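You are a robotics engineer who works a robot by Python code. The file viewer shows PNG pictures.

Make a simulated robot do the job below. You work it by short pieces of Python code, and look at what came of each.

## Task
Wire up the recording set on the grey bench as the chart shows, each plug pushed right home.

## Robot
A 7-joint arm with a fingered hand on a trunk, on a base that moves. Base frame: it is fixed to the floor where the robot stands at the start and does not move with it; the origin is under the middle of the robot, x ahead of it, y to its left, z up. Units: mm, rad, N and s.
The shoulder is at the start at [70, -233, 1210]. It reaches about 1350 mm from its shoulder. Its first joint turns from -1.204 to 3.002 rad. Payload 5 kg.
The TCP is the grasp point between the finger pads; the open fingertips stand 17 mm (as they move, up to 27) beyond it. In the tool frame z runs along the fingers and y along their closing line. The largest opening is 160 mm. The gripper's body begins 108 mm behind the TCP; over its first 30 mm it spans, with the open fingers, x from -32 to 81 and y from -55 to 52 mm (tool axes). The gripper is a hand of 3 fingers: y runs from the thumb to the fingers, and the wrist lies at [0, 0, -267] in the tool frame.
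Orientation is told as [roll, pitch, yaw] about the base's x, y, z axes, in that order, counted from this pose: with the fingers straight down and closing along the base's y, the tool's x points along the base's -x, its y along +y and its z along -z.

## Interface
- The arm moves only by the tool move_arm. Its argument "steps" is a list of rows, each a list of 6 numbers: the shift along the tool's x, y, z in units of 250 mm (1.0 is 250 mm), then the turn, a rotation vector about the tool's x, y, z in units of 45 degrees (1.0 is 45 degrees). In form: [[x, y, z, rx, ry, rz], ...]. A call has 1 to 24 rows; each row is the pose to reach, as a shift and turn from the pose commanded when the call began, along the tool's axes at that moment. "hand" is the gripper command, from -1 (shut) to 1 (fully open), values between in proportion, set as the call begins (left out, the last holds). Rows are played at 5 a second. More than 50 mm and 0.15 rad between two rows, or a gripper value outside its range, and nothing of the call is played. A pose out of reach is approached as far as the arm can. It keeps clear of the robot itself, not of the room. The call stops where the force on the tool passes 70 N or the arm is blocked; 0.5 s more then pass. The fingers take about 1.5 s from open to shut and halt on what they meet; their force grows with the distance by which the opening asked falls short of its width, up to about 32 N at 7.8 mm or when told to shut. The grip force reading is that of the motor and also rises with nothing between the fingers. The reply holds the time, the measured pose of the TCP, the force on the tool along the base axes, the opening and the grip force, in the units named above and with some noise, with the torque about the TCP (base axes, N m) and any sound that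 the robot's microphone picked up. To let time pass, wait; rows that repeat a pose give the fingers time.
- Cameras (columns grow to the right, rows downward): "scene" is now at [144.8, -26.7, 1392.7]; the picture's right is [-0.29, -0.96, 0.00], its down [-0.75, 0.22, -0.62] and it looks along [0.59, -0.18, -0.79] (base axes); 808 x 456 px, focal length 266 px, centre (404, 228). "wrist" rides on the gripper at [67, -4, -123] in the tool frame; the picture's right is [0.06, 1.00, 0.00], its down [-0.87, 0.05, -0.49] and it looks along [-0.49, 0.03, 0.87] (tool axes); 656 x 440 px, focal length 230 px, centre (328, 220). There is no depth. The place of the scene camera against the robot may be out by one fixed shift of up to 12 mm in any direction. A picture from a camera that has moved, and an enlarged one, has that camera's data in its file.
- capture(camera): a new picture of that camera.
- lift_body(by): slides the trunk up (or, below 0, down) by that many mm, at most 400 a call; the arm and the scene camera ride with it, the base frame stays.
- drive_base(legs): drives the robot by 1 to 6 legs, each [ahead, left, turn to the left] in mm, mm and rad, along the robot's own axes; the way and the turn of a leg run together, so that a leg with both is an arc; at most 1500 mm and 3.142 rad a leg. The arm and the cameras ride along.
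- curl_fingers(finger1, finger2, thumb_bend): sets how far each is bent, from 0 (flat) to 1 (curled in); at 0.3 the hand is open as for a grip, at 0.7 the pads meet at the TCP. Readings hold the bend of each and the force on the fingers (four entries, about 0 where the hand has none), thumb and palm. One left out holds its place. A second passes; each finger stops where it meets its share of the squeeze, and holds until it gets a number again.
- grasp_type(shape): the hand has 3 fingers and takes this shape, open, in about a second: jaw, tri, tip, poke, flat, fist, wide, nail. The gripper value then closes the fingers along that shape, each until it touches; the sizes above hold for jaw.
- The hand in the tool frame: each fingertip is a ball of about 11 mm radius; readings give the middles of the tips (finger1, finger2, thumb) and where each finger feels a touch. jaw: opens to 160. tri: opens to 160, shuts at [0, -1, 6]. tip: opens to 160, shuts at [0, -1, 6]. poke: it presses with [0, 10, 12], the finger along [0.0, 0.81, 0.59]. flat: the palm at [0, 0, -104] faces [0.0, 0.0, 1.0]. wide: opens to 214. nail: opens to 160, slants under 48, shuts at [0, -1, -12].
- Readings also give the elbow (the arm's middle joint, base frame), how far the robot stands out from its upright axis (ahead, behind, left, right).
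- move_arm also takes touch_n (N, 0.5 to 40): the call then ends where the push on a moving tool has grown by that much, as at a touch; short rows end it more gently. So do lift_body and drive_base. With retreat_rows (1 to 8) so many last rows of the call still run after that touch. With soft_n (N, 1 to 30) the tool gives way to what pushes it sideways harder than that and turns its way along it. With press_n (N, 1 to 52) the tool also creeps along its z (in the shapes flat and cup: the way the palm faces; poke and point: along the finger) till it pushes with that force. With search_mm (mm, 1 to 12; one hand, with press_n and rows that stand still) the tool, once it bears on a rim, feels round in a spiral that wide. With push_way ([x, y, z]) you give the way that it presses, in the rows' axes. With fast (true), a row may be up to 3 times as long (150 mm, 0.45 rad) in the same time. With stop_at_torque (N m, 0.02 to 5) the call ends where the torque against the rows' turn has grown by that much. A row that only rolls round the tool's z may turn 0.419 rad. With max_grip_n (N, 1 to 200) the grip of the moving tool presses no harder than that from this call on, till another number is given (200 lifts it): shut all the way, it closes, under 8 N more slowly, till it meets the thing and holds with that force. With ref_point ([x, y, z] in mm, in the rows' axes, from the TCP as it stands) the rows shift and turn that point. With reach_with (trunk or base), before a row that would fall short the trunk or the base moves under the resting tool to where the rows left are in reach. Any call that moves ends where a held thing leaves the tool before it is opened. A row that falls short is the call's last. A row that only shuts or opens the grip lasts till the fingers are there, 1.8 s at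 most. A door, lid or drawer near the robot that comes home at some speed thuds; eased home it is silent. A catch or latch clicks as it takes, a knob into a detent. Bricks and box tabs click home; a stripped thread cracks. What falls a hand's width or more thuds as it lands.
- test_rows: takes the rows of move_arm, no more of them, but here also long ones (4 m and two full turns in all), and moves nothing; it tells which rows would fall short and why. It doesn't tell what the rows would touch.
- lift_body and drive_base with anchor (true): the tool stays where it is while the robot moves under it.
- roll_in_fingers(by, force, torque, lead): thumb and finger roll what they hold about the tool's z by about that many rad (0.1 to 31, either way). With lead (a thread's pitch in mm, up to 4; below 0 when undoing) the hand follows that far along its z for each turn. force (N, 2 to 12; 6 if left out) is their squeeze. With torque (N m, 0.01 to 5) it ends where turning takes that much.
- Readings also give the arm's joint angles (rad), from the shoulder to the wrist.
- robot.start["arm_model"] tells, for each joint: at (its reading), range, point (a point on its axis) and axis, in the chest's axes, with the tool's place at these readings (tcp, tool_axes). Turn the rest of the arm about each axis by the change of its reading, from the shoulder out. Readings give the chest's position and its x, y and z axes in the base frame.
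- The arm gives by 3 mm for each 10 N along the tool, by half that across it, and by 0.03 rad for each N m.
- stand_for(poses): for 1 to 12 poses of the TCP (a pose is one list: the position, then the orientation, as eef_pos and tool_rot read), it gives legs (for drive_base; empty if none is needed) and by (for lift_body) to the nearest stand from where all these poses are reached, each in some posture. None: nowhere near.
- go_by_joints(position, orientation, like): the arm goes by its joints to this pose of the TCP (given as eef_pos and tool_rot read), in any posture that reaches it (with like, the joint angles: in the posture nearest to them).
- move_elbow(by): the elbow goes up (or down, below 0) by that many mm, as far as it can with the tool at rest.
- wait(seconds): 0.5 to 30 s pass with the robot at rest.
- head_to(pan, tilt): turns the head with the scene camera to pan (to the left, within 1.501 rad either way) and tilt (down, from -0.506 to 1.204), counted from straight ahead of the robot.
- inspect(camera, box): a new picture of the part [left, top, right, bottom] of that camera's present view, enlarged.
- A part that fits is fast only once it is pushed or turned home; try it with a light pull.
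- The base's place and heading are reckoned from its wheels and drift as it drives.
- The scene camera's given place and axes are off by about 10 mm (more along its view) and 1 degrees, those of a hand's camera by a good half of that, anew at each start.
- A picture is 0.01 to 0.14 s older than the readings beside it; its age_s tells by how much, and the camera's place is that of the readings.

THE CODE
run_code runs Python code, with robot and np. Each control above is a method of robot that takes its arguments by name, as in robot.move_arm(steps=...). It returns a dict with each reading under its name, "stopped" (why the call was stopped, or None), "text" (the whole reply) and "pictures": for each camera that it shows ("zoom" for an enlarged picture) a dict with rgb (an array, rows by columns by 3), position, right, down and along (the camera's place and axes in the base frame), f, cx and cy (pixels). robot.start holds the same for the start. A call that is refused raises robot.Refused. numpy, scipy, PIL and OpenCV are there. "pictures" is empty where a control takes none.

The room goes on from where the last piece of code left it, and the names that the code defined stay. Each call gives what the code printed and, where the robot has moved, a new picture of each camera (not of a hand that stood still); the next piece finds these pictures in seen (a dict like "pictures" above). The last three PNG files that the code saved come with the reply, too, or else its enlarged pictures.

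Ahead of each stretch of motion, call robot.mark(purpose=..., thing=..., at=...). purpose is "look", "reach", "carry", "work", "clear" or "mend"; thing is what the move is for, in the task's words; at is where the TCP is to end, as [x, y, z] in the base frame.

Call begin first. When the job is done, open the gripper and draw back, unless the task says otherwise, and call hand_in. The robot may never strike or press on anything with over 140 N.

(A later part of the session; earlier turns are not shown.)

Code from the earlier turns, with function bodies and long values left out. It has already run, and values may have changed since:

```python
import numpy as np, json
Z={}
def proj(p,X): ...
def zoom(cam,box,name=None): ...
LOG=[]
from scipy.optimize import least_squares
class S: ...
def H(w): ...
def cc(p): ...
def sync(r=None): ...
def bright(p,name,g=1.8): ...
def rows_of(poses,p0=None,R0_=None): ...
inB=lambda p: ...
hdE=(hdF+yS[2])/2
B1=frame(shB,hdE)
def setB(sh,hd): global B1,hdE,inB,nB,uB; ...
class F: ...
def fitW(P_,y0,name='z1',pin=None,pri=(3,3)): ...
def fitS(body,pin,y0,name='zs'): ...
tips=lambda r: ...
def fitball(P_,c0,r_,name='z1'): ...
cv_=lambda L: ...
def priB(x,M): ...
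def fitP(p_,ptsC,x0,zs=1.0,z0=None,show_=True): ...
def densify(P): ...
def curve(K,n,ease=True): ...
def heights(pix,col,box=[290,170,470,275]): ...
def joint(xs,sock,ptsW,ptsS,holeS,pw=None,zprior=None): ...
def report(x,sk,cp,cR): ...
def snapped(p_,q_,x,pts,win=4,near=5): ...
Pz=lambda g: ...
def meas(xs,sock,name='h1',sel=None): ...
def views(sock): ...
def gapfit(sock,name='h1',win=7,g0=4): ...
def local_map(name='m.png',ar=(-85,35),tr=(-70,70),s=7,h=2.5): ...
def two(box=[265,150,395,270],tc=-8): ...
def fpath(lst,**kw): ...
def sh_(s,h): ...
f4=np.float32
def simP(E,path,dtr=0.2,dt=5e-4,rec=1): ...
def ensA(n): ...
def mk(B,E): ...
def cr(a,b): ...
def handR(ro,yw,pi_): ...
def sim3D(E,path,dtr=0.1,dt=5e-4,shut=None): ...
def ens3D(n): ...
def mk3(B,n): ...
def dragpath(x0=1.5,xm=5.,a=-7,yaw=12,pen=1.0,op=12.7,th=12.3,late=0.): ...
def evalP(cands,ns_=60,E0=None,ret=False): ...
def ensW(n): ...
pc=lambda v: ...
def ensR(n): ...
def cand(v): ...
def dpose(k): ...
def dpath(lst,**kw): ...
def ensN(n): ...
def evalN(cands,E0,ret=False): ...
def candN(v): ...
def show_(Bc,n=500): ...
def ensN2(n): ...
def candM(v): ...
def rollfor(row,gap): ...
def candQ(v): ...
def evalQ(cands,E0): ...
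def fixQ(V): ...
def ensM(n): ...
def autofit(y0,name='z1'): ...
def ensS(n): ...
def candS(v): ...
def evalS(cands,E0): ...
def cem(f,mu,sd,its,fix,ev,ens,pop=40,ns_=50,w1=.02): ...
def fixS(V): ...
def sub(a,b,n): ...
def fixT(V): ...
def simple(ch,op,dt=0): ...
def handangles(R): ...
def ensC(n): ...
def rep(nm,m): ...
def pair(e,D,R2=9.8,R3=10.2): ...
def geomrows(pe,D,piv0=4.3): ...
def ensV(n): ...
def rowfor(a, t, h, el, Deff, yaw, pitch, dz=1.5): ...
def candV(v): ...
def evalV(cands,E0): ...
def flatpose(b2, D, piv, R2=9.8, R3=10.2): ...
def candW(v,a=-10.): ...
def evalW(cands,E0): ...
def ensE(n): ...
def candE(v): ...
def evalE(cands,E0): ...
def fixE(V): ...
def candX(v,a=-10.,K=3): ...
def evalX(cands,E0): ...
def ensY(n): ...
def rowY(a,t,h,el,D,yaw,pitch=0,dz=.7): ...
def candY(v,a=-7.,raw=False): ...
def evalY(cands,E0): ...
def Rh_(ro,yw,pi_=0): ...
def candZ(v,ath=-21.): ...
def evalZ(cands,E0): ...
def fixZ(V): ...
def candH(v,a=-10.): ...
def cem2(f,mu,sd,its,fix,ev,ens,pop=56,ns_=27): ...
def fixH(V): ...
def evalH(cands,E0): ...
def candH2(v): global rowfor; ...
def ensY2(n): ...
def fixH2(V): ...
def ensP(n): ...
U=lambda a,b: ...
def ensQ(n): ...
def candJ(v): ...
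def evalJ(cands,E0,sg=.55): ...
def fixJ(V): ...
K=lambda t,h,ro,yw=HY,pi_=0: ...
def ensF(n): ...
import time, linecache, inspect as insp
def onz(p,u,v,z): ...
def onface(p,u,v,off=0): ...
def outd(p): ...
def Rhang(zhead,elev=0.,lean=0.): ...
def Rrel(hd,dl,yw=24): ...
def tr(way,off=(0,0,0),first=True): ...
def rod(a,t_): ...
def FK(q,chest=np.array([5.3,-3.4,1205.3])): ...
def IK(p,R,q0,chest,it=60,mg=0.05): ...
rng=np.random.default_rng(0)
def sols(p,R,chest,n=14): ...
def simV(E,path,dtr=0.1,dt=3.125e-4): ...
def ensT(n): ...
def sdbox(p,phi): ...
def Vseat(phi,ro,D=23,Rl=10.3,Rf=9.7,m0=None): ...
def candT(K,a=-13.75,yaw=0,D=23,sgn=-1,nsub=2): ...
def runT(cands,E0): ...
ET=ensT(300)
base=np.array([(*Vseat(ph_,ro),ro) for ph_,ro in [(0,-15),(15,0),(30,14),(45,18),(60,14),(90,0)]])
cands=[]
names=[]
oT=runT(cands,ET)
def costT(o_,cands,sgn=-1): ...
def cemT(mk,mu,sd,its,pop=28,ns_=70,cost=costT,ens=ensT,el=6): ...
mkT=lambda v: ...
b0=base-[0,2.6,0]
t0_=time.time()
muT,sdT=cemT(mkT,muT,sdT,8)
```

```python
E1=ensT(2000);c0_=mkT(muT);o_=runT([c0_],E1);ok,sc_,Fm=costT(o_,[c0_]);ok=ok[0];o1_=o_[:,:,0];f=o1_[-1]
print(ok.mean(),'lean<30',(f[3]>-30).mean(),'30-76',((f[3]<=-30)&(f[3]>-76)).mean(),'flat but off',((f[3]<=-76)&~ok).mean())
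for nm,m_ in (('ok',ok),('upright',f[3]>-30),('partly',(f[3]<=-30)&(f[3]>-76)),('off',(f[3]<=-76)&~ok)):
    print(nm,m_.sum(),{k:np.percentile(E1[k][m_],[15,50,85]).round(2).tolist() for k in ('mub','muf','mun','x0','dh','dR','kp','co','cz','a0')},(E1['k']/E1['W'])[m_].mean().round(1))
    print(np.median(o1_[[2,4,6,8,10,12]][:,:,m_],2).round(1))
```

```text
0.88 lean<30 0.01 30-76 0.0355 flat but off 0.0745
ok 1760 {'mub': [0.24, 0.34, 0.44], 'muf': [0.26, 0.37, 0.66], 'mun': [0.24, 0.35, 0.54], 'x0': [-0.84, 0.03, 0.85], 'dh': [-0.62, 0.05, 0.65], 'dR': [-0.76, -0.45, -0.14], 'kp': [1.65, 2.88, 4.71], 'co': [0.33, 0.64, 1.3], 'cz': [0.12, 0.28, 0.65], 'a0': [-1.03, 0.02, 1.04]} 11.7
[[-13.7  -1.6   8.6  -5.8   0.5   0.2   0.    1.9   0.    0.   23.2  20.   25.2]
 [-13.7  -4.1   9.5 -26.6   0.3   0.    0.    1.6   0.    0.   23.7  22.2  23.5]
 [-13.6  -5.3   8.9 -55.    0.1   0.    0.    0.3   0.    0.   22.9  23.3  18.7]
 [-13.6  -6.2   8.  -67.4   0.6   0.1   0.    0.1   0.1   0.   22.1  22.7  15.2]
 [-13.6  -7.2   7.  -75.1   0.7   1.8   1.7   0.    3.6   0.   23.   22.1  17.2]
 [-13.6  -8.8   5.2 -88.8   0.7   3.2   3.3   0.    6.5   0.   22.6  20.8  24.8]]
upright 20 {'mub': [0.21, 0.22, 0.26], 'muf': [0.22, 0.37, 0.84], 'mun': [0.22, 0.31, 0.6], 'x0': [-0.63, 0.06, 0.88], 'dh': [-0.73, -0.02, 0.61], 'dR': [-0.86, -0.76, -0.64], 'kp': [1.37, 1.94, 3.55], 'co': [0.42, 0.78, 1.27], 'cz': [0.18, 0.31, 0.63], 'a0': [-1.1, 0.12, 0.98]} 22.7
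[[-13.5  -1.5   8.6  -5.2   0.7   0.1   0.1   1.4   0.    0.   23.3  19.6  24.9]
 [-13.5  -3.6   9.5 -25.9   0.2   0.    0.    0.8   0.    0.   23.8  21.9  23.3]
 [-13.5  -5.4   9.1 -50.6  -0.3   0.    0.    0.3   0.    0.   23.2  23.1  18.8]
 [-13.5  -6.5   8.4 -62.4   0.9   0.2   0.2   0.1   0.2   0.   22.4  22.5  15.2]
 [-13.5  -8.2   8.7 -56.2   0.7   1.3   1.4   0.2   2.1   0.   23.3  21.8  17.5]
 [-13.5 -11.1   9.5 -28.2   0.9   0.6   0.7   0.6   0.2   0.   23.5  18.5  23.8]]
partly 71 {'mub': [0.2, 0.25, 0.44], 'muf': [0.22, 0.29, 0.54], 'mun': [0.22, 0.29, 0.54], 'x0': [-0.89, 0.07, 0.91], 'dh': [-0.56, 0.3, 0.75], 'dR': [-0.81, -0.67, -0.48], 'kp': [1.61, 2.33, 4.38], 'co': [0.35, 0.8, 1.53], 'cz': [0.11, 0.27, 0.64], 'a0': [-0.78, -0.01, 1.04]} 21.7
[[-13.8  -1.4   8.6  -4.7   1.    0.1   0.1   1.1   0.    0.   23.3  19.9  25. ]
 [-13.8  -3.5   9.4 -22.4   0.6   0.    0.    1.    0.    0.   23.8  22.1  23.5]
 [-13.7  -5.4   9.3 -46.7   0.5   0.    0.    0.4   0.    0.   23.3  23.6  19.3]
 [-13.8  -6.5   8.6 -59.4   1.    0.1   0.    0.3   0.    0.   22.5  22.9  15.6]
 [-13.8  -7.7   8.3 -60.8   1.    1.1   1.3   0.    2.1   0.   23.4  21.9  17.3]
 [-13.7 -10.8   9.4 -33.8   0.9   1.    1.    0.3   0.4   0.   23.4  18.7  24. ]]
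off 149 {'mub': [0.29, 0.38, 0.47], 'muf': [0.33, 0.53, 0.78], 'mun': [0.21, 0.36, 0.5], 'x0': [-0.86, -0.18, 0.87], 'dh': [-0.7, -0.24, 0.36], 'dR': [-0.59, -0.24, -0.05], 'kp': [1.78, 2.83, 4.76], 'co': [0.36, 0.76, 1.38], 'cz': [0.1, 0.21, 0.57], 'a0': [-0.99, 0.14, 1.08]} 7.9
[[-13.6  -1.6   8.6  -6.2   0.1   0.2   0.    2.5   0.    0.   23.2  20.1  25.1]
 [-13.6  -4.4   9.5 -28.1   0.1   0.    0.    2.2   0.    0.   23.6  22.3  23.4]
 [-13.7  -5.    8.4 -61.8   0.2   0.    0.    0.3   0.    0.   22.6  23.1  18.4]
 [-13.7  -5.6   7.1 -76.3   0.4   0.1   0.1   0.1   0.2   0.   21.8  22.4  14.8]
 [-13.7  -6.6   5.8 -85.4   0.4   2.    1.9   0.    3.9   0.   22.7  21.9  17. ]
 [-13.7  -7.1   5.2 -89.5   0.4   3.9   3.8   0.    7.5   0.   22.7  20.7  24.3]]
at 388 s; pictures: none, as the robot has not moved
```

```python
cands=[];names=[]
for a_,yw in [(-13.5,0),(-17,0),(-20,0),(-22,0),(-18,8),(-20,8),(-18,16),(-16,22)]:
    v=muT.copy();v[18:]=a_,yw;cands.append(mkT(v));names.append((a_,yw))
E1=ensT(400);o_=runT(cands,E1);ok,sc_,Fm=costT(o_,cands)
for i,nm in enumerate(names):
    f=o_[-1,:,i];print(nm,'ok',ok[i].mean().round(2),'flat',(f[3]<-76).mean().round(2),'lean row6',np.percentile(o_[6,3,i],[5,50,95]).round(0),'row8',np.percentile(o_[8,3,i],[5,50,95]).round(0),'yaw',np.percentile(f[4],[5,50,95]).round(0))
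```

```text
(-13.5, 0) ok 0.9 flat 0.96 lean row6 [-65. -55. -47.] row8 [-77. -67. -58.] yaw [-4. -1.  3.]
(-17, 0) ok 0.81 flat 0.9 lean row6 [-64. -54. -39.] row8 [-76. -65. -55.] yaw [-13.  -5.  -1.]
(-20, 0) ok 0.57 flat 0.68 lean row6 [-64. -53. -13.] row8 [-76. -63. -23.] yaw [-43.  -8.  -4.]
(-22, 0) ok 0.57 flat 0.64 lean row6 [-64. -52. -15.] row8 [-76. -63. -25.] yaw [-46.  -9.  -5.]
(-18, 8) ok 0.46 flat 0.6 lean row6 [-63. -50. -14.] row8 [-76. -61. -22.] yaw [-30.  -4.   4.]
(-20, 8) ok 0.34 flat 0.45 lean row6 [-63. -44. -13.] row8 [-75. -57. -22.] yaw [-38. -10.   1.]
(-18, 16) ok 0.23 flat 0.44 lean row6 [-64. -47. -14.] row8 [-78. -60. -23.] yaw [-29.  -7.   9.]
(-16, 22) ok 0.23 flat 0.5 lean row6 [-61. -49. -12.] row8 [-78. -62. -19.] yaw [-21.  -4.  17.]
at 388 s; pictures: none, as the robot has not moved
```

```python
print(LOG[8]['fingertips'],LOG[8]['width']);S.thing='blue lead plug'
sync();zoom('wrist',[290,160,420,280],'z1');yw,xw=autofit([-10.8,3.5,-2.7,1])
hd2=hdE+yw[2];u2=np.array([np.cos(np.radians(hd2)),np.sin(np.radians(hd2)),0]);setB(B1(yw[0],-yw[1],0)+13.75*u2,hd2)
MREF=np.array([0,-.5,5.8]);F.ref=MREF
def camM(): sync();return inB(S.cp+S.cR@F.ref)*[1,-1,1]+[0,0,.7]
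F.pos=camM(); ang=handangles(S.R); print(hdE,F.pos.round(1),ang.round(1),handangles(S.cR).round(1))
L1=[(*F.pos+[0,-.3,4],ang[0]-1,ang[1]-1,0),(*F.pos+[0,0,9],ang[0]-5,ang[1]-4,0),(-13.3,.5,29.5,2.5,ang[1]-9,0)]
L2=[(-13.3,1.2,32,-3,7,0),(-13.3,1.7,31,-8,2,0),(-13.3,1.9,29.5,-10,0,0)]
Kv=muT[:18].reshape(6,3);LV=[(-13.3,-k[0],k[1],k[2],0,0) for k in Kv]
print(robot.test_rows(steps=rows_of([dpose(k) for k in L1+L2+LV]))['text'][:300])
```

```text
[[14.4, 4.5, 5.9], [-15.4, 7.4, 6.0], [-0.8, -11.3, 4.6]] 0.1
wrist: mid a,t [-10.9   3.4] dhd -2.8 PHI 1.5 dh 0.1 pivot t 8.7 cost 4.0
214.3771340234705 [-19.8  -4.1  14.8] [13.8 22.   0.5] [13.7 22.   0.3]
every row is in reach
fingertips at the last pose, as now bent (base frame): [[542.0, -207.0, 776.0], [512.0, -216.0, 780.0], [510.0, -187.0, 787.0]]
at 388 s; pictures: scene, wrist, z1.png, o1.png
```

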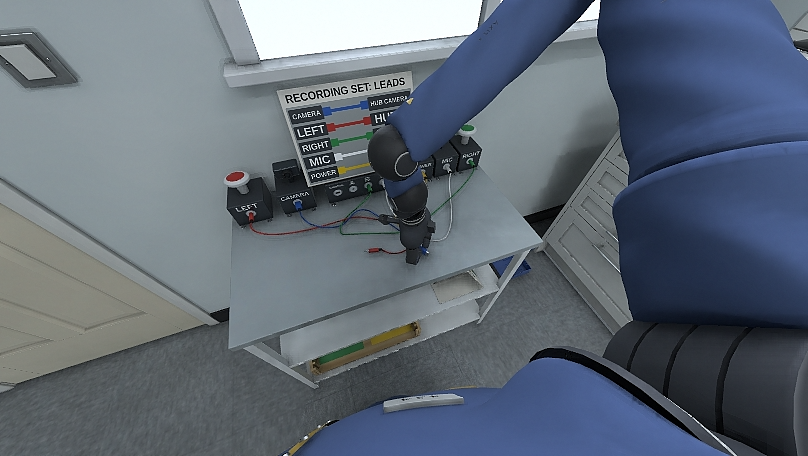

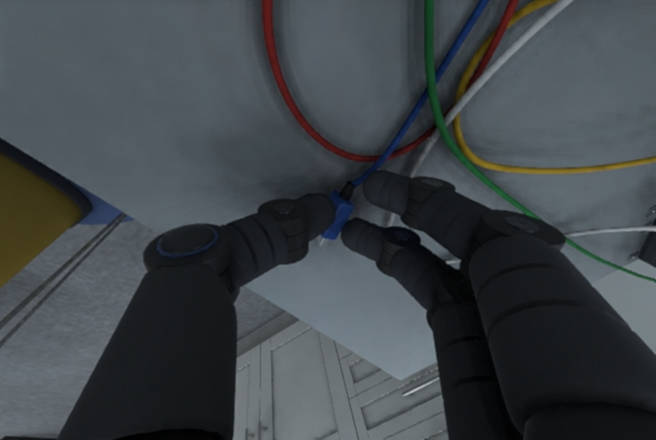

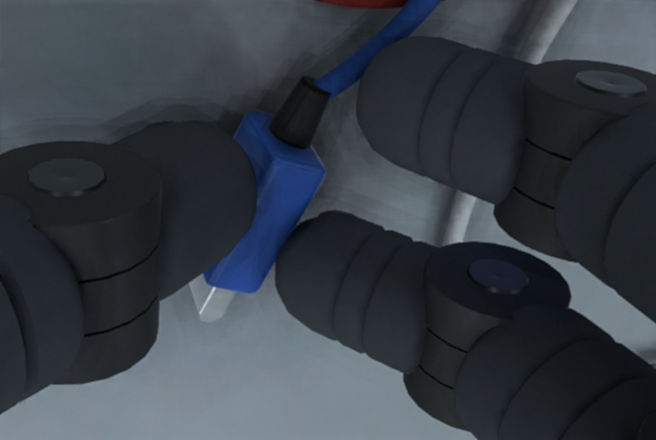

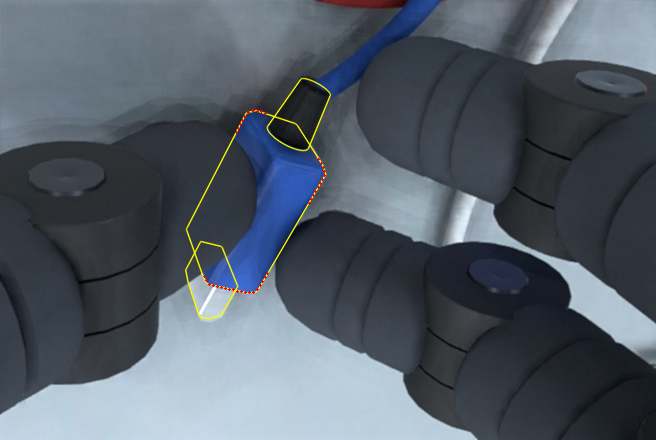

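```python
P0_=F.pos.copy()
L1=[(*P0_+[0,.2,4.5],13,21.5,0),(*P0_+[.8,1.2,10],9,18.5,0),(-17.3,-.8,30.5,3.5,13,0)]
robot.mark(purpose='mend',thing=S.thing,at=[float(v) for v in dpose(L2[-1])[0]])
r=dpath(L1,hand=H(12.7))
L2=[(-15.3,.6,32.5,-2.5,7.5,0),(-13.8,1.6,31.8,-7.5,2.5,0),(-13.3,1.9,29.8,-10,0,0)]
r=dpath(L2,hand=H(1.2))
def lookB(y0,box=[290,160,390,280]):
    sync();zoom('wrist',box,'z1');bright(Z['z1'],'z1.png',1.7);print('M by camera',camM().round(1),'cmd',F.pos,handangles(S.cR).round(1))
    sc=cc(robot.capture(camera='scene')['pictures']['scene']);c=proj(sc,B1(-10,-y0[1],5));zoom('scene',[c[0]-16,c[1]-12,c[0]+16,c[1]+8],'zs');bright(Z['zs'],'zs.png',1.3)
    return autofit(y0)
yw,xw=lookB([-13.75,0,0,0])
```

```text
None [0.1, 0.1, 0.0, 0.1, 0.0, 0.1] None tips [[15.1, 16.5, 5.5], [-14.6, 17.3, 5.7], [0.4, -18.5, 4.0]] w 14.5 F [0.1, 0.7, 0.3] meas-cmd [-1.7 -0.2 -2.2]
None [0.0, 0.0, 0.0, 0.0, 0.0, 0.0] None tips [[15.1, 3.1, 5.7], [-14.2, 4.7, 3.9], [-0.2, -3.2, 2.0]] w 0.2 F [-0.2, 0.9, 0.1] meas-cmd [ 0.3  1.  -1. ]
M by camera [-15.3   0.6  30.3] cmd [-13.3   1.9  29.8] [-9.8  0.4 -0.2]
wrist: mid a,t [-58.3  11.4] dhd 5.5 PHI -64.3 dh 121.9 pivot t 21.1 cost 22476.1
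at 392 s; pictures: scene, wrist, z1.png, zs.png, o1.png
```

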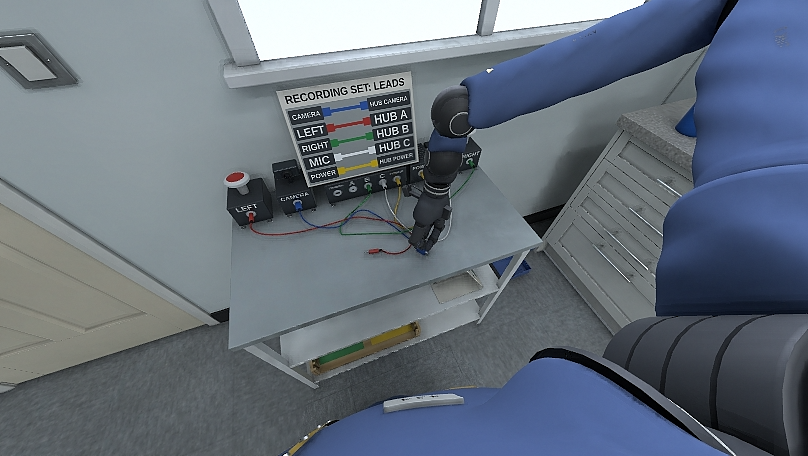

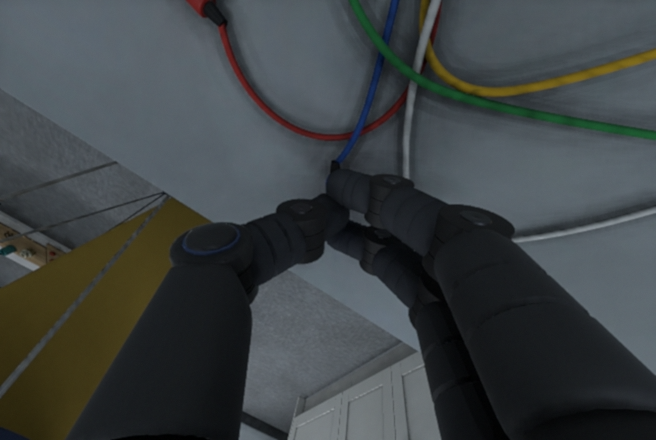

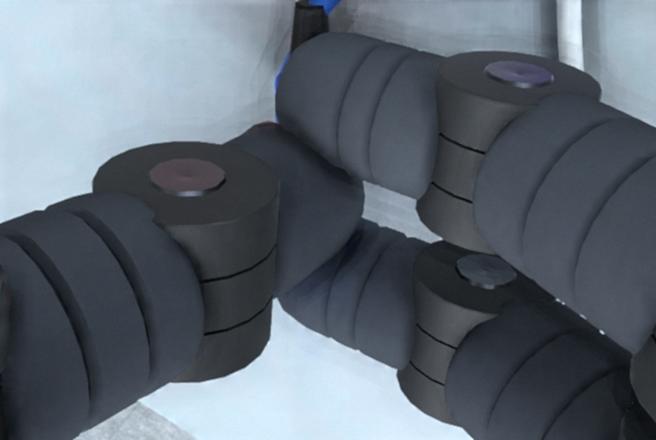

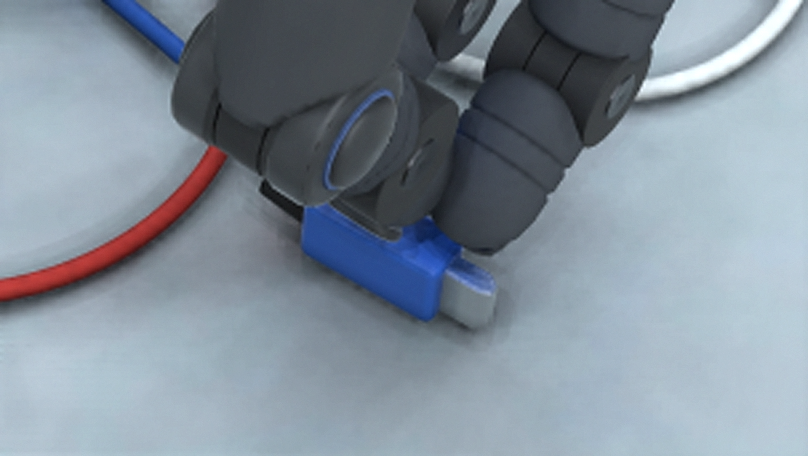

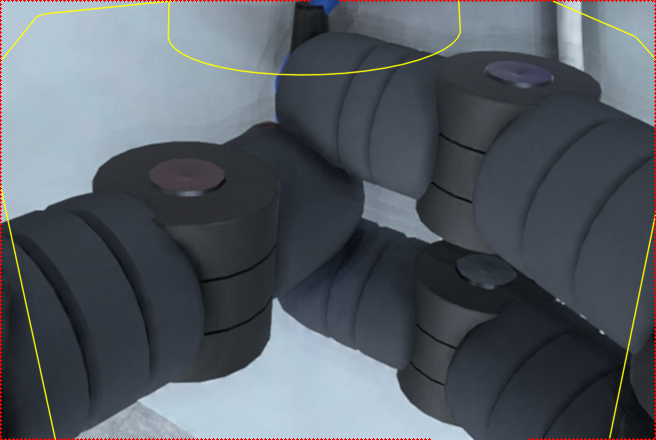

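```python
def baseD(D):
    b=np.array([(*Vseat(ph_,ro,D),ro) for ph_,ro in [(0,-10),(12,-3),(30,13),(45,21),(58,24),(80,5)]]);return b
ref23=baseD(23);cands=[];names=[]
for D in (14,17,20,23,25,27):
    b=baseD(D);K_=muT[:18].reshape(6,3).copy();K_[:4,:2]+=(b-ref23)[:4,:2];K_[4:,0]+=(D-23)*.45;K_[4:,1]+=(D-23)*.5*np.sin(np.radians(-K_[4:,2]))
    cands.append(candT(K_,a=-13.3,D=D));names.append(D)
E1=ensT(400);o_=runT(cands,E1);ok,sc_,Fm=costT(o_,cands)
for i,nm in enumerate(names):
    f=o_[-1,:,i];print(nm,'flat',(f[3]<-76).mean().round(2),'lean row6',np.percentile(o_[6,3,i],[1,5,50,95]).round(0),'row8',np.percentile(o_[8,3,i],[1,5,50,95]).round(0),'row10',np.percentile(o_[10,3,i],[1,5,50,95]).round(0),'yaw',np.percentile(f[4],[5,50,95]).round(0),'F',np.median(Fm[i]).round(1),'bench',o_[:,9,i].max(0).mean().round(2))
```

```text
14 flat 0.77 lean row6 [-72. -57. -36. -23.] row8 [-86. -80. -57. -33.] row10 [-91. -90. -73. -30.] yaw [-4.  1.  4.] F 9.0 bench 0.0
17 flat 0.96 lean row6 [-62. -58. -42. -30.] row8 [-83. -78. -66. -50.] row10 [-90. -90. -74. -60.] yaw [-3.  1.  4.] F 7.1 bench 0.0
20 flat 1.0 lean row6 [-67. -62. -51. -42.] row8 [-83. -78. -67. -60.] row10 [-90. -89. -73. -66.] yaw [-3.  1.  4.] F 6.8 bench 0.0
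23 flat 0.95 lean row6 [-69. -65. -55. -46.] row8 [-82. -77. -67. -59.] row10 [-90. -87. -74. -63.] yaw [-4. -0.  3.] F 6.6 bench 0.0
25 flat 0.81 lean row6 [-70. -66. -53. -42.] row8 [-81. -78. -67. -58.] row10 [-90. -89. -73. -57.] yaw [-4. -0.  3.] F 6.2 bench 0.04
27 flat 0.59 lean row6 [-72. -66. -50. -35.] row8 [-85. -81. -66. -49.] row10 [-90. -90. -69. -54.] yaw [-5.  0.  4.] F 4.3 bench 0.46
at 392 s; pictures: none, as the robot has not moved
```

```python
robot.mark(purpose='reach',thing=S.thing,at=[float(v) for v in S.p])
r=robot.curl_fingers(finger1=0.708,finger2=0.708,thumb_bend=0.707);S.last=r;print(r['fingertips'],r['bend'],r['finger forces'],r.get('touch'))
sync();zoom('wrist',[300,150,380,250],'z1');bright(Z['z1'],'z1.png',1.7);print(camM().round(1))
sc=cc(robot.capture(camera='scene')['pictures']['scene']);c=proj(sc,B1(-10,0,5));zoom('scene',[c[0]-16,c[1]-12,c[0]+16,c[1]+8],'zs');bright(Z['zs'],'zs.png',1.3)
```

```text
[[15.3, 10.0, 7.0], [-15.3, 9.6, 6.2], [0.3, -12.4, 4.4]] [0.7, 0.7, 0.7] [0.1, 0.1, 0.0, 0.1, 0.0, 0.1] None
[-15.2   0.6  30.2]
at 393 s; pictures: scene, wrist, z1.png, zs.png
```

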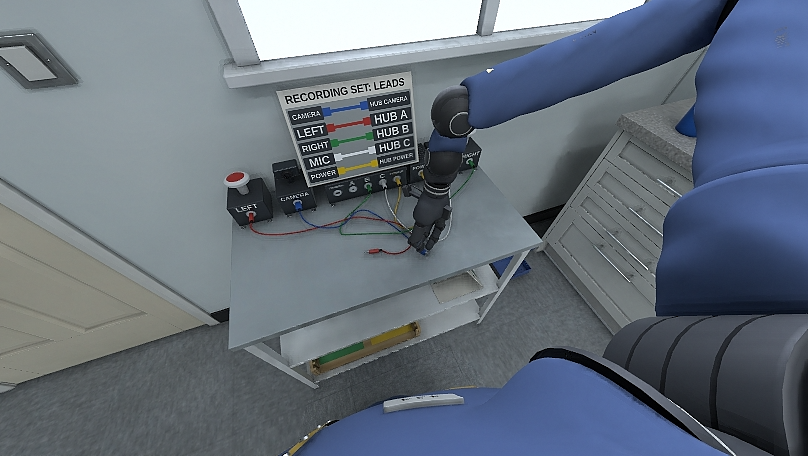

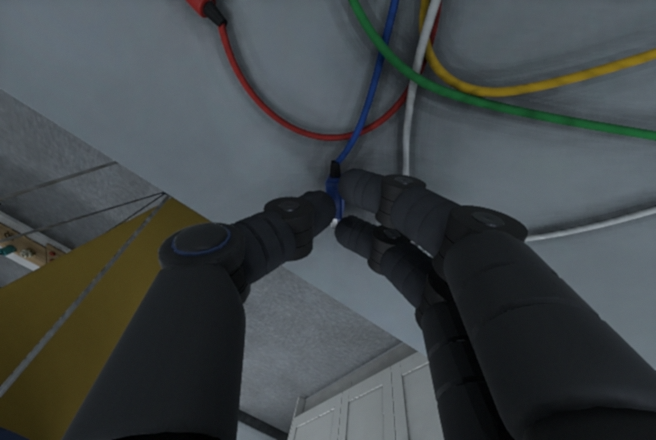

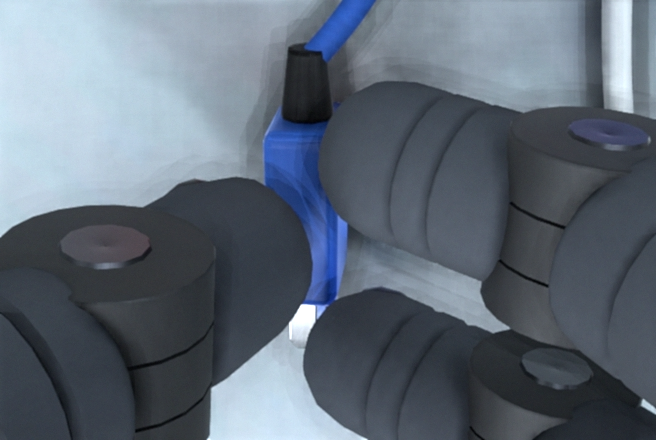

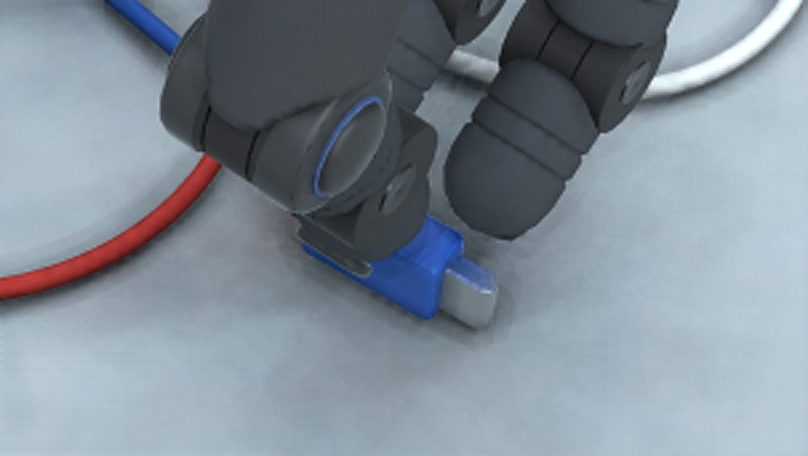

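```python
Pw_=np.array([(279,112),(272,128),(265,146),(265,162),(265,178),(347,224),(346,245),(343,270),(338,288),(333,301),(322,304),(308,304)],float)
yw,xw=fitW(Pw_,[-13.75,0,0,0],pin=np.array([(290,324),(290,336),(297,341)],float))
ys=fitS([(303,246),(305,252),(380,291),(427,318),(436,314),(464,248),(462,236),(432,216)],[(441,313),(475,329),(487,327),(495,312),(497,288),(490,271),(468,258)],[-13.75,0,0,0])
def costU(o_,cands,sgn=-1):
    f=o_[-1];tM=np.array([c[-1,1] for c in cands])[:,None];rel=sgn*(f[1]-tM);lean=f[3]*sgn
    ok=(abs(lean-90)<14)&(abs(f[4])<12);Fm=(o_[:,5]+o_[:,6]+o_[:,7]).max(0)
    return ok,ok.mean(1)-.25*(np.clip(80-lean,0,80)/80).mean(1)-.01*np.clip(Fm-6,0,20).mean(1)-.01*o_[:,9].max(0).mean(1)-.01*np.clip(-rel-1,0,10).mean(1),Fm
def ensU(n):
    E=ensT(n);E['dh3']=rng.uniform(.3,1.5,n);E['dt1']=E['dt1']+rng.uniform(0,.8,n);E['dt2']=E['dt2']+rng.uniform(0,.8,n);return E
mkU=lambda v:candT(v[:18].reshape(6,3),a=v[18],D=22.2)
t0_=time.time();muU,sdU=cemT(mkU,muT[:19].copy(),np.r_[np.tile([.9,.6,3.5],6),.5],8,cost=costU,ens=ensU,pop=24,ns_=90);print(time.time()-t0_);print(muU[:18].reshape(6,3).round(1),muU[18:].round(1))
```

```text
wrist: mid a,t [-15.   -2.2] dhd 4.4 PHI 0.3 dh -0.8 pivot t 3.2 cost 4.8
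scene: mid a,t [-14.   -1.5] dhd 3.6 PHI 3.5 pivot t 3.4 cost 14.2
0 mean path 0.9 0.87 best 1.0 0.97 F 6.0
1 mean path 0.98 0.94 best 1.0 0.96 F 8.0
2 mean path 0.98 0.93 best 0.98 0.95 F 6.8
3 mean path 0.97 0.93 best 0.99 0.96 F 5.5
4 mean path 0.98 0.95 best 1.0 0.97 F 5.9
5 mean path 0.99 0.96 best 1.0 0.97 F 5.7
6 mean path 1.0 0.97 best 1.0 0.97 F 6.2
7 mean path 1.0 0.97 best 1.0 0.98 F 5.7
94.681325674057
[[ -2.2  21.1 -13. ]
 [  2.   21.5  -7.7]
 [  8.3  21.7  12.3]
 [ 11.   19.8  27.8]
 [ 13.8  16.9  31.8]
 [ 10.8  21.1 -12.7]] [-13.5]
at 393 s; pictures: o1.png, o2.png
```

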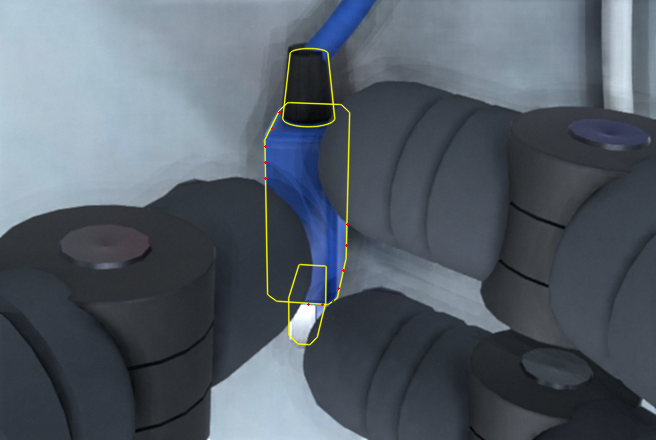

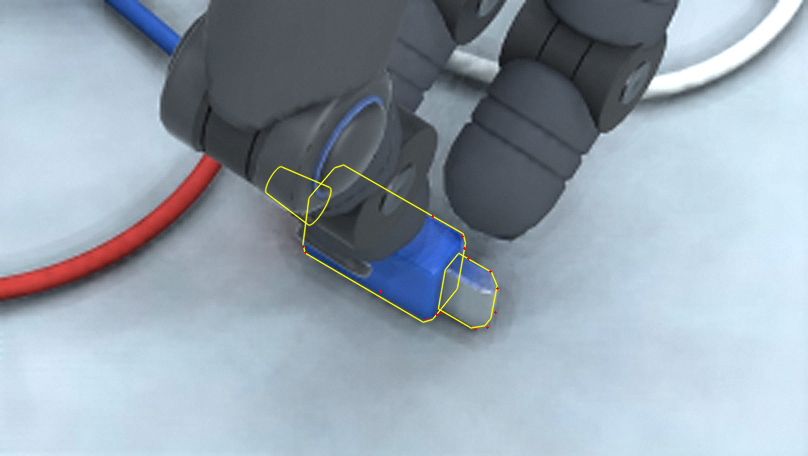

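```python
hd2=hdE+4.2;u2=np.array([np.cos(np.radians(hd2)),np.sin(np.radians(hd2)),0]);setB(B1(-14.8,2.1,0)+13.75*u2,hd2)
F.ref=np.array([0,-1.3,5.5]);F.pos=camM()+[0,0,.2];print(F.pos.round(1),handangles(S.R).round(1))
Ku=muU[:18].reshape(6,3).copy();Ku[3,2]=26;Ku[4]=[13.6,17.4,27]
cU=candT(Ku,a=-13.5,D=22.2);o_=runT([cU],ensU(500));print('model flat',(o_[-1,3,0]<-76).mean(),np.median(o_[:,:,0],2).round(1)[[2,4,6,8,10,12]])
Lr=[(-13.5,2.2,27.5,-12,-1.5,0),(-13.5,2.2,24,-13,0,0),(-13.5,2.2,21.8,-13,0,0)]+[tuple(k[:6]) for k in cU[2:]]
rows_=[];prev=Lr[0]
for k in Lr:
    n_=int(np.ceil(abs(k[3]-prev[3])/7.9)) or 1;rows_+=sub(prev,k,n_);prev=k
i4=[i for i,k in enumerate(rows_) if abs(k[3]-26)<1e-6][0];print(len(rows_),i4);print(np.round(rows_,1))
t_=robot.test_rows(steps=rows_of([dpose(k) for k in rows_[:24]]))['text'];print(t_[:200])
if t_.startswith('every'):
    robot.mark(purpose='work',thing=S.thing,at=[float(v) for v in dpose(rows_[i4])[0]])
    r=dpath(rows_[:i4+1])
    sync();zoom('wrist',[290,160,390,280],'z1');bright(Z['z1'],'z1.png',1.7);print('M by camera',camM().round(1),'cmd',F.pos,handangles(S.cR).round(1))
    sc=cc(robot.capture(camera='scene')['pictures']['scene']);c=proj(sc,B1(-10,5,5));zoom('scene',[c[0]-16,c[1]-12,c[0]+16,c[1]+8],'zs');bright(Z['zs'],'zs.png',1.3)
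```

```text
[-14.    2.   30.9] [-10.   -4.1   0.7]
model flat 0.96 [[-13.8  -1.9   8.7  -5.8   0.1   0.    0.    1.3   0.    0.   22.   18.9  25.9]
 [-13.8  -4.8   9.5 -25.2  -0.2   0.    0.    1.5   0.    0.   22.8  21.1  24.4]
 [-13.8  -5.5   9.1 -50.2  -0.2   0.    0.    0.4   0.    0.   22.6  24.   20.2]
 [-13.8  -5.2   8.4 -62.2   0.3   0.    0.    0.1   0.    0.   21.4  23.8  15.8]
 [-13.8  -6.7   7.1 -73.5   0.3   1.6   1.6   0.    3.3   0.   22.6  22.1  17.8]
 [-13.8  -8.7   5.3 -89.1   0.2   2.8   2.8   0.    5.6   0.   21.8  20.8  26.4]]
21 11
[[-13.5   2.2  27.5 -12.   -1.5   0. ]
 [-13.5   2.2  24.  -13.    0.    0. ]
 [-13.5   2.2  21.8 -13.    0.    0. ]
 [-13.5   2.2  21.1 -13.    0.    0. ]
 [-13.5   0.1  21.3 -10.4   0.    0. ]
 [-13.5  -2.   21.5  -7.7   0.    0. ]
 [-13.5  -3.6  21.6  -2.7   0.    0. ]
 [-13.5  -5.1  21.6   2.3   0.    0. ]
 [-13.5  -6.7  21.7   7.3   0.    0. ]
 [-13.5  -8.3  21.7  12.3   0.    0. ]
 [-13.5  -9.7  20.8  19.1   0.    0. ]
 [-13.5 -11.   19.8  26.    0.    0. ]
 [-13.5 -12.3  18.6  26.5   0.    0. ]
 [-13.5 -13.6  17.4  27.    0.    0. ]
 [-13.5 -13.1  18.   20.4   0.    0. ]
 [-13.5 -12.7  18.6  13.8   0.    0. ]
 [-13.5 -12.2  19.2   7.2   0.    0. ]
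 [-13.5 -11.7  19.9   0.6   0.    0. ]
 [-13.5 -11.3  20.5  -6.1   0.    0. ]
 [-13.5 -10.8  21.1 -12.7   0.    0. ]
 [-13.5 -10.8  21.1 -12.7   0.    0. ]]
every row is in reach
fingertips at the last pose, as now bent (base frame): [[533.0, -195.0, 777.0], [510.0, -214.0, 778.0], [508.0, -188.0, 784.0]]
None [0.2, 0.1, 0.1, 0.0, 1.9, 0.1] [None, None, [-2.1, -11.8, 19.4]] tips [[15.3, 10.0, 7.0], [-15.1, 10.8, 7.3], [0.1, -13.3, 7.5]] w 12.7 F [-0.6, 0.2, 1.3] meas-cmd [-2.1  0.3 -0.1]
M by camera [-11.9 -11.3  19.6] cmd [-13.5        -10.99535177  19.82792632] [25.7 -0.2 -0.1]
at 396 s; pictures: scene, wrist, z1.png, zs.png
```

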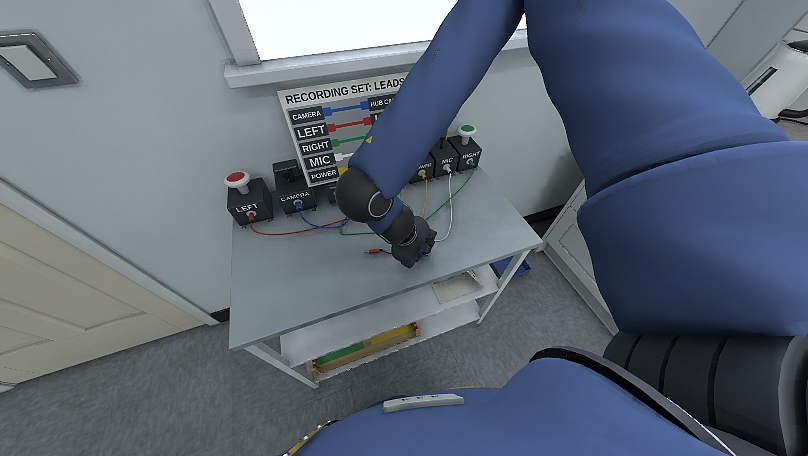

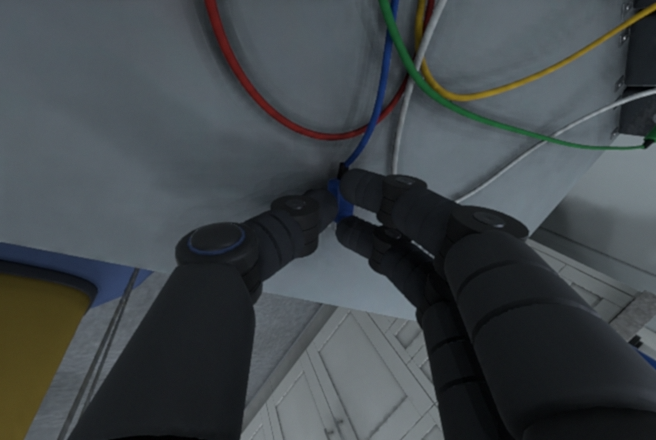

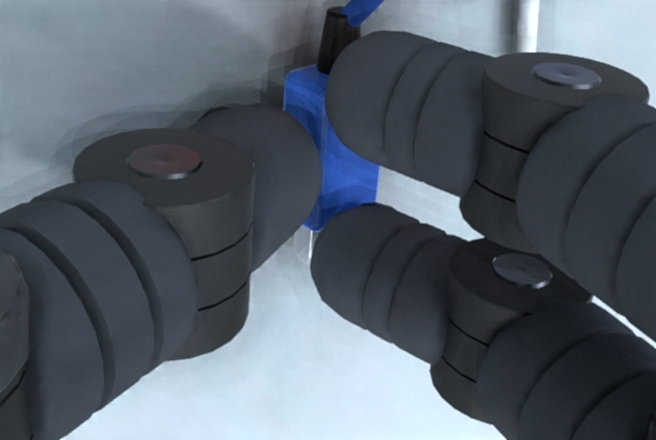

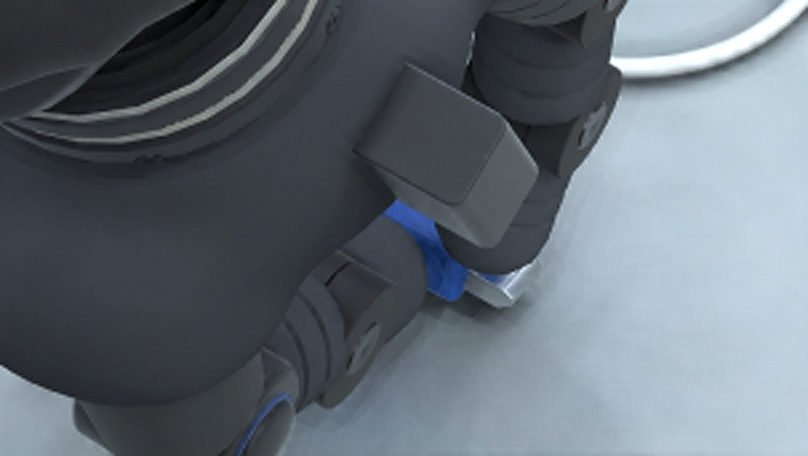

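```python
zoom('wrist',[315,155,365,240],'z1');bright(Z['z1'],'z1.png',1.7)
yw,xw=autofit([-14,-6,0,-65])
```

```text
wrist: mid a,t [-13.  -0.] dhd 0.6 PHI -69.6 dh 0.0 pivot t 9.5 cost 7.8
at 396 s; pictures: z1.png, o1.png
```

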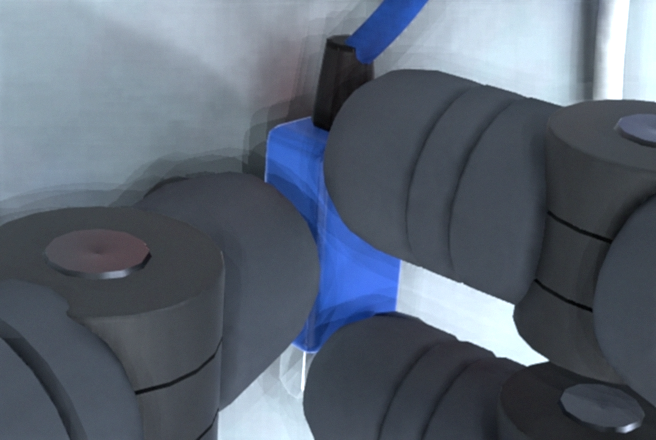

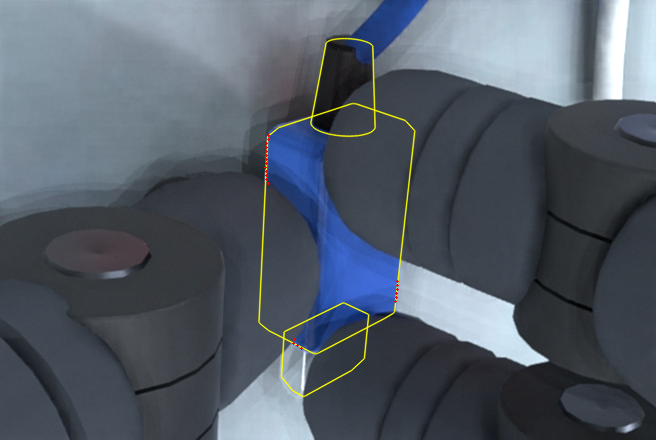

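```python
hd2=hdE+0.6;u2=np.array([np.cos(np.radians(hd2)),np.sin(np.radians(hd2)),0]);setB(B1(-13,0,0)+13.75*u2,hd2)
F.pos=camM()+[0,0,.2];cur=np.r_[F.pos,handangles(S.R)];print(cur.round(1))
def tipsB(r=None):
    r=r or S.last
    return np.array([inB(S.cp+S.cR@np.array(v))*[1,-1,1]+[0,0,.9] for v in r['fingertips']])
print(tipsB().round(1))
def Mfrom(f,ro,yw,dy=11.7,dz=1.65,fw=0):
    """M such that the fingers' line (or, fw=15, finger2) is at f"""
    Rh=handR(*np.radians(np.array([[ro],[yw],[0.]])))[:,:,0];return np.array(f)-Rh@np.array([fw,dy,-dz])
def ensA(n):
    E=ensT(n);U=lambda a,b:rng.uniform(a,b,n);mu_=U(.16,.32);h1=rng.random(n)<.6
    E.update(mub=mu_,muf=np.where(h1,mu_,U(.2,.8)),mun=np.where(h1,mu_,U(.15,.6)),ph0=U(-72,-68),x0=U(-.6,.6),yw0=U(-1.5,1.5),a0=U(-.7,.7),dh=U(-.2,.9),dt1=U(.2,1),dt2=U(.2,1),dt3=U(-1.3,-.3),dh3=U(-1.3,-.3),k=E['W']*np.exp(U(np.log(4),np.log(25))));return E
cands=[];names=[]
for tf_,hf,ro in [(1.5,20.6,8),(3,20.6,8),(0,20.6,8),(1.5,20.6,0),(3,20.6,0),(1.5,21.6,8)]:
    m1_=Mfrom((cur[0],tf_,hf),ro,0);A_=np.r_[m1_,ro,0,0];rows=[cur+[0,0,1,0,0,0]]*3+sub(cur,A_,4)+[A_]*2
    cands.append(np.array([(*k,22.2,0) for k in rows]));names.append((tf_,hf,ro))
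EA_=ensA(300);o_=runT(cands,EA_)
for i,nm in enumerate(names):
    f=o_[-1,:,i];s_=(o_[1,3,i]<-60)&(o_[1,3,i]>-80);print(nm,'start like now',s_.mean().round(2),'flat',(f[3][s_]<-80).mean().round(2),'phi',np.percentile(f[3][s_],[2,10,50]).round(0),'t',np.percentile(f[1][s_],[5,50,95]).round(1),'F',np.percentile((f[5]+f[6])[s_],[5,50,95]).round(1))
```

```text
[-12.7 -11.3  19.8  26.   -0.5  -0.3]
[[-27.9  -0.2  23.4]
 [  2.5   0.2  23.5]
 [-13.  -21.2  12.8]]
(1.5, 20.6, 8) start like now 0.88 flat 0.98 phi [-90. -90. -90.] t [-2.8 -2.  -0.3] F [0.2 1.  2.2]
(3, 20.6, 8) start like now 0.88 flat 0.8 phi [-90. -90. -86.] t [-2.5 -1.7 -0.1] F [0.3 1.3 2.6]
(0, 20.6, 8) start like now 0.88 flat 1.0 phi [-90. -90. -90.] t [-2.9 -2.1 -0.9] F [0.1 0.9 2.1]
(1.5, 20.6, 0) start like now 0.88 flat 1.0 phi [-90. -90. -90.] t [-2.9 -2.1 -1. ] F [0.  0.6 1.7]
(3, 20.6, 0) start like now 0.88 flat 0.97 phi [-90. -90. -89.] t [-2.7 -1.9 -0.5] F [0.1 0.7 1.9]
(1.5, 21.6, 8) start like now 0.88 flat 0.66 phi [-90. -87. -81.] t [-2.4 -1.4 -0.3] F [0.  0.3 1.1]
at 396 s; pictures: none, as the robot has not moved
```

```python
m1_=Mfrom((cur[0]-1.5,0.5,20.3),3,0);A_=np.r_[m1_,3,0,0];L=sub(cur,A_,4);print(np.round(L,1))
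robot.mark(purpose='work',thing=S.thing,at=[float(v) for v in dpose(L[-1])[0]])
r=dpath(L)
def lookB(y0,box=[305,150,375,250],fit=True):
    sync();zoom('wrist',box,'z1');bright(Z['z1'],'z1.png',1.7);print('M by camera',camM().round(1),'cmd',F.pos.round(1),handangles(S.cR).round(1));print(tipsB().round(1))
    sc=cc(robot.capture(camera='scene')['pictures']['scene']);c=proj(sc,B1(-10,-y0[1],5));zoom('scene',[c[0]-16,c[1]-12,c[0]+16,c[1]+8],'zs');bright(Z['zs'],'zs.png',1.3)
    if fit: return autofit(y0)
yw,xw=lookB([-14,-2,0,-88])
```

```text
[[-13.1 -11.3  20.2  20.3  -0.4  -0.2]
 [-13.5 -11.3  20.6  14.5  -0.3  -0.1]
 [-13.9 -11.3  21.    8.8  -0.1  -0.1]
 [-14.2 -11.3  21.3   3.    0.    0. ]]
None [2.3, 3.9, 0.0, 0.0, 0.0, 0.1] [[10.6, 7.8, 18.4], [-13.2, 6.8, 18.3], None] tips [[14.6, 8.8, 4.4], [-15.1, 9.4, 5.2], [-0.1, -11.8, 4.5]] w 11.1 F [0.7, -2.3, 6.8] meas-cmd [0.5 1.2 2.4]
M by camera [-15.5 -10.   22.3] cmd [-14.2 -11.3  21.3] [ 3.2 -0.2 -0.1]
[[-30.1   0.1  24.2]
 [ -0.3   0.6  23.5]
 [-15.4 -20.5  23. ]]
wrist: mid a,t [-14.   -1.9] dhd -1.2 PHI -98.2 dh -0.6 pivot t 5.5 cost 9.9
at 397 s; pictures: scene, wrist, z1.png, zs.png, o1.png
```

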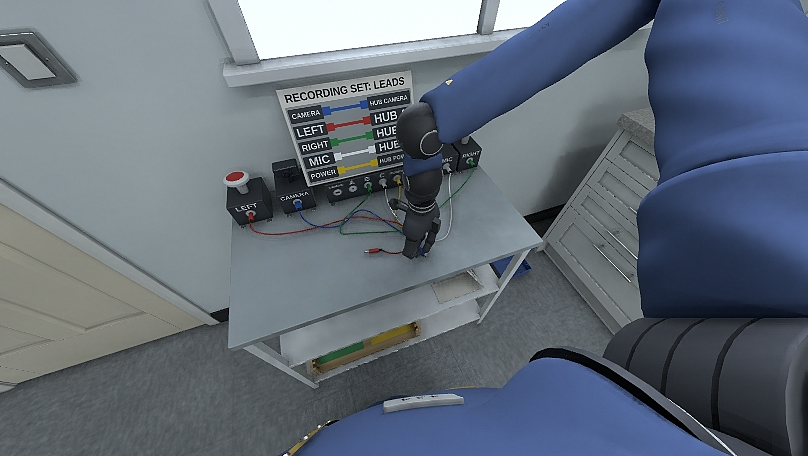

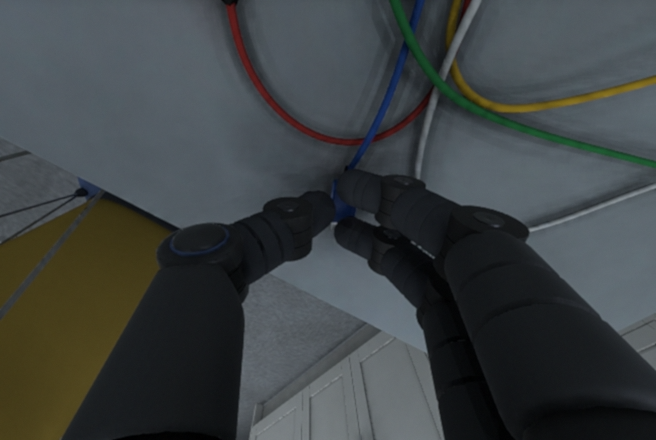

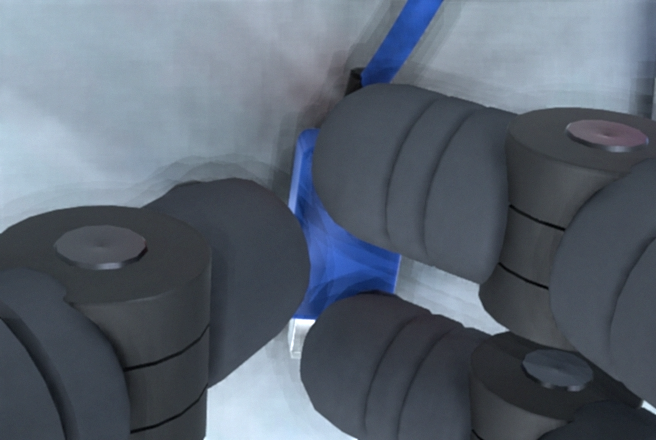

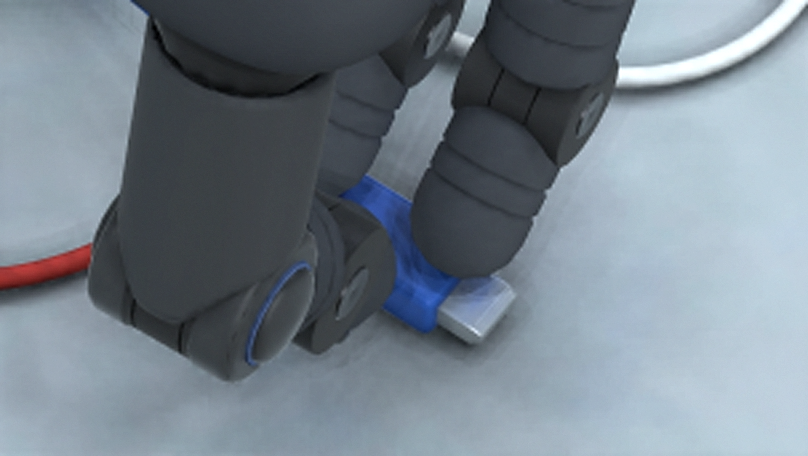

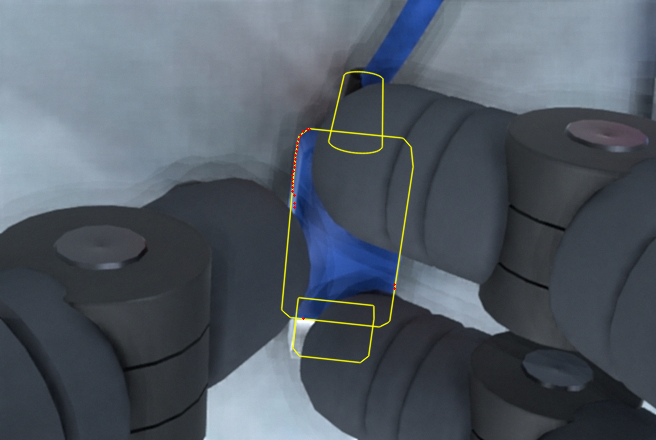

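```python
L=[(*F.pos+[0,0,2.6],3,0,0),(*F.pos+[0,0,4.6],3,0,0)]
robot.mark(purpose='reach',thing=S.thing,at=[float(v) for v in dpose(L[-1])[0]])
r=dpath(L)
yw,xw=lookB([-14,-2,0,-85])
```

```text
stopped in row 2: the held thing left the tool; the commanded pose is now the measured one [0.0, 0.0, 0.0, 0.0, 0.0, 0.0] None tips [[15.0, 11.0, 5.7], [-14.6, 11.8, 6.9], [-0.1, -11.8, 4.5]] w 12.2 F [0.4, 0.5, 0.7] meas-cmd [0. 0. 0.]
M by camera [-14.9 -11.   24.2] cmd [-14.2 -11.3  25.9] [ 3.  -0.3 -0.1]
[[-29.8   1.3  24.8]
 [ -0.2   2.1  23.7]
 [-14.8 -21.6  24.8]]
wrist: mid a,t [-13.9  -2.2] dhd -6.4 PHI -82.6 dh 0.2 pivot t 6.6 cost 3.7
at 398 s; pictures: scene, wrist, z1.png, zs.png, o1.png
```

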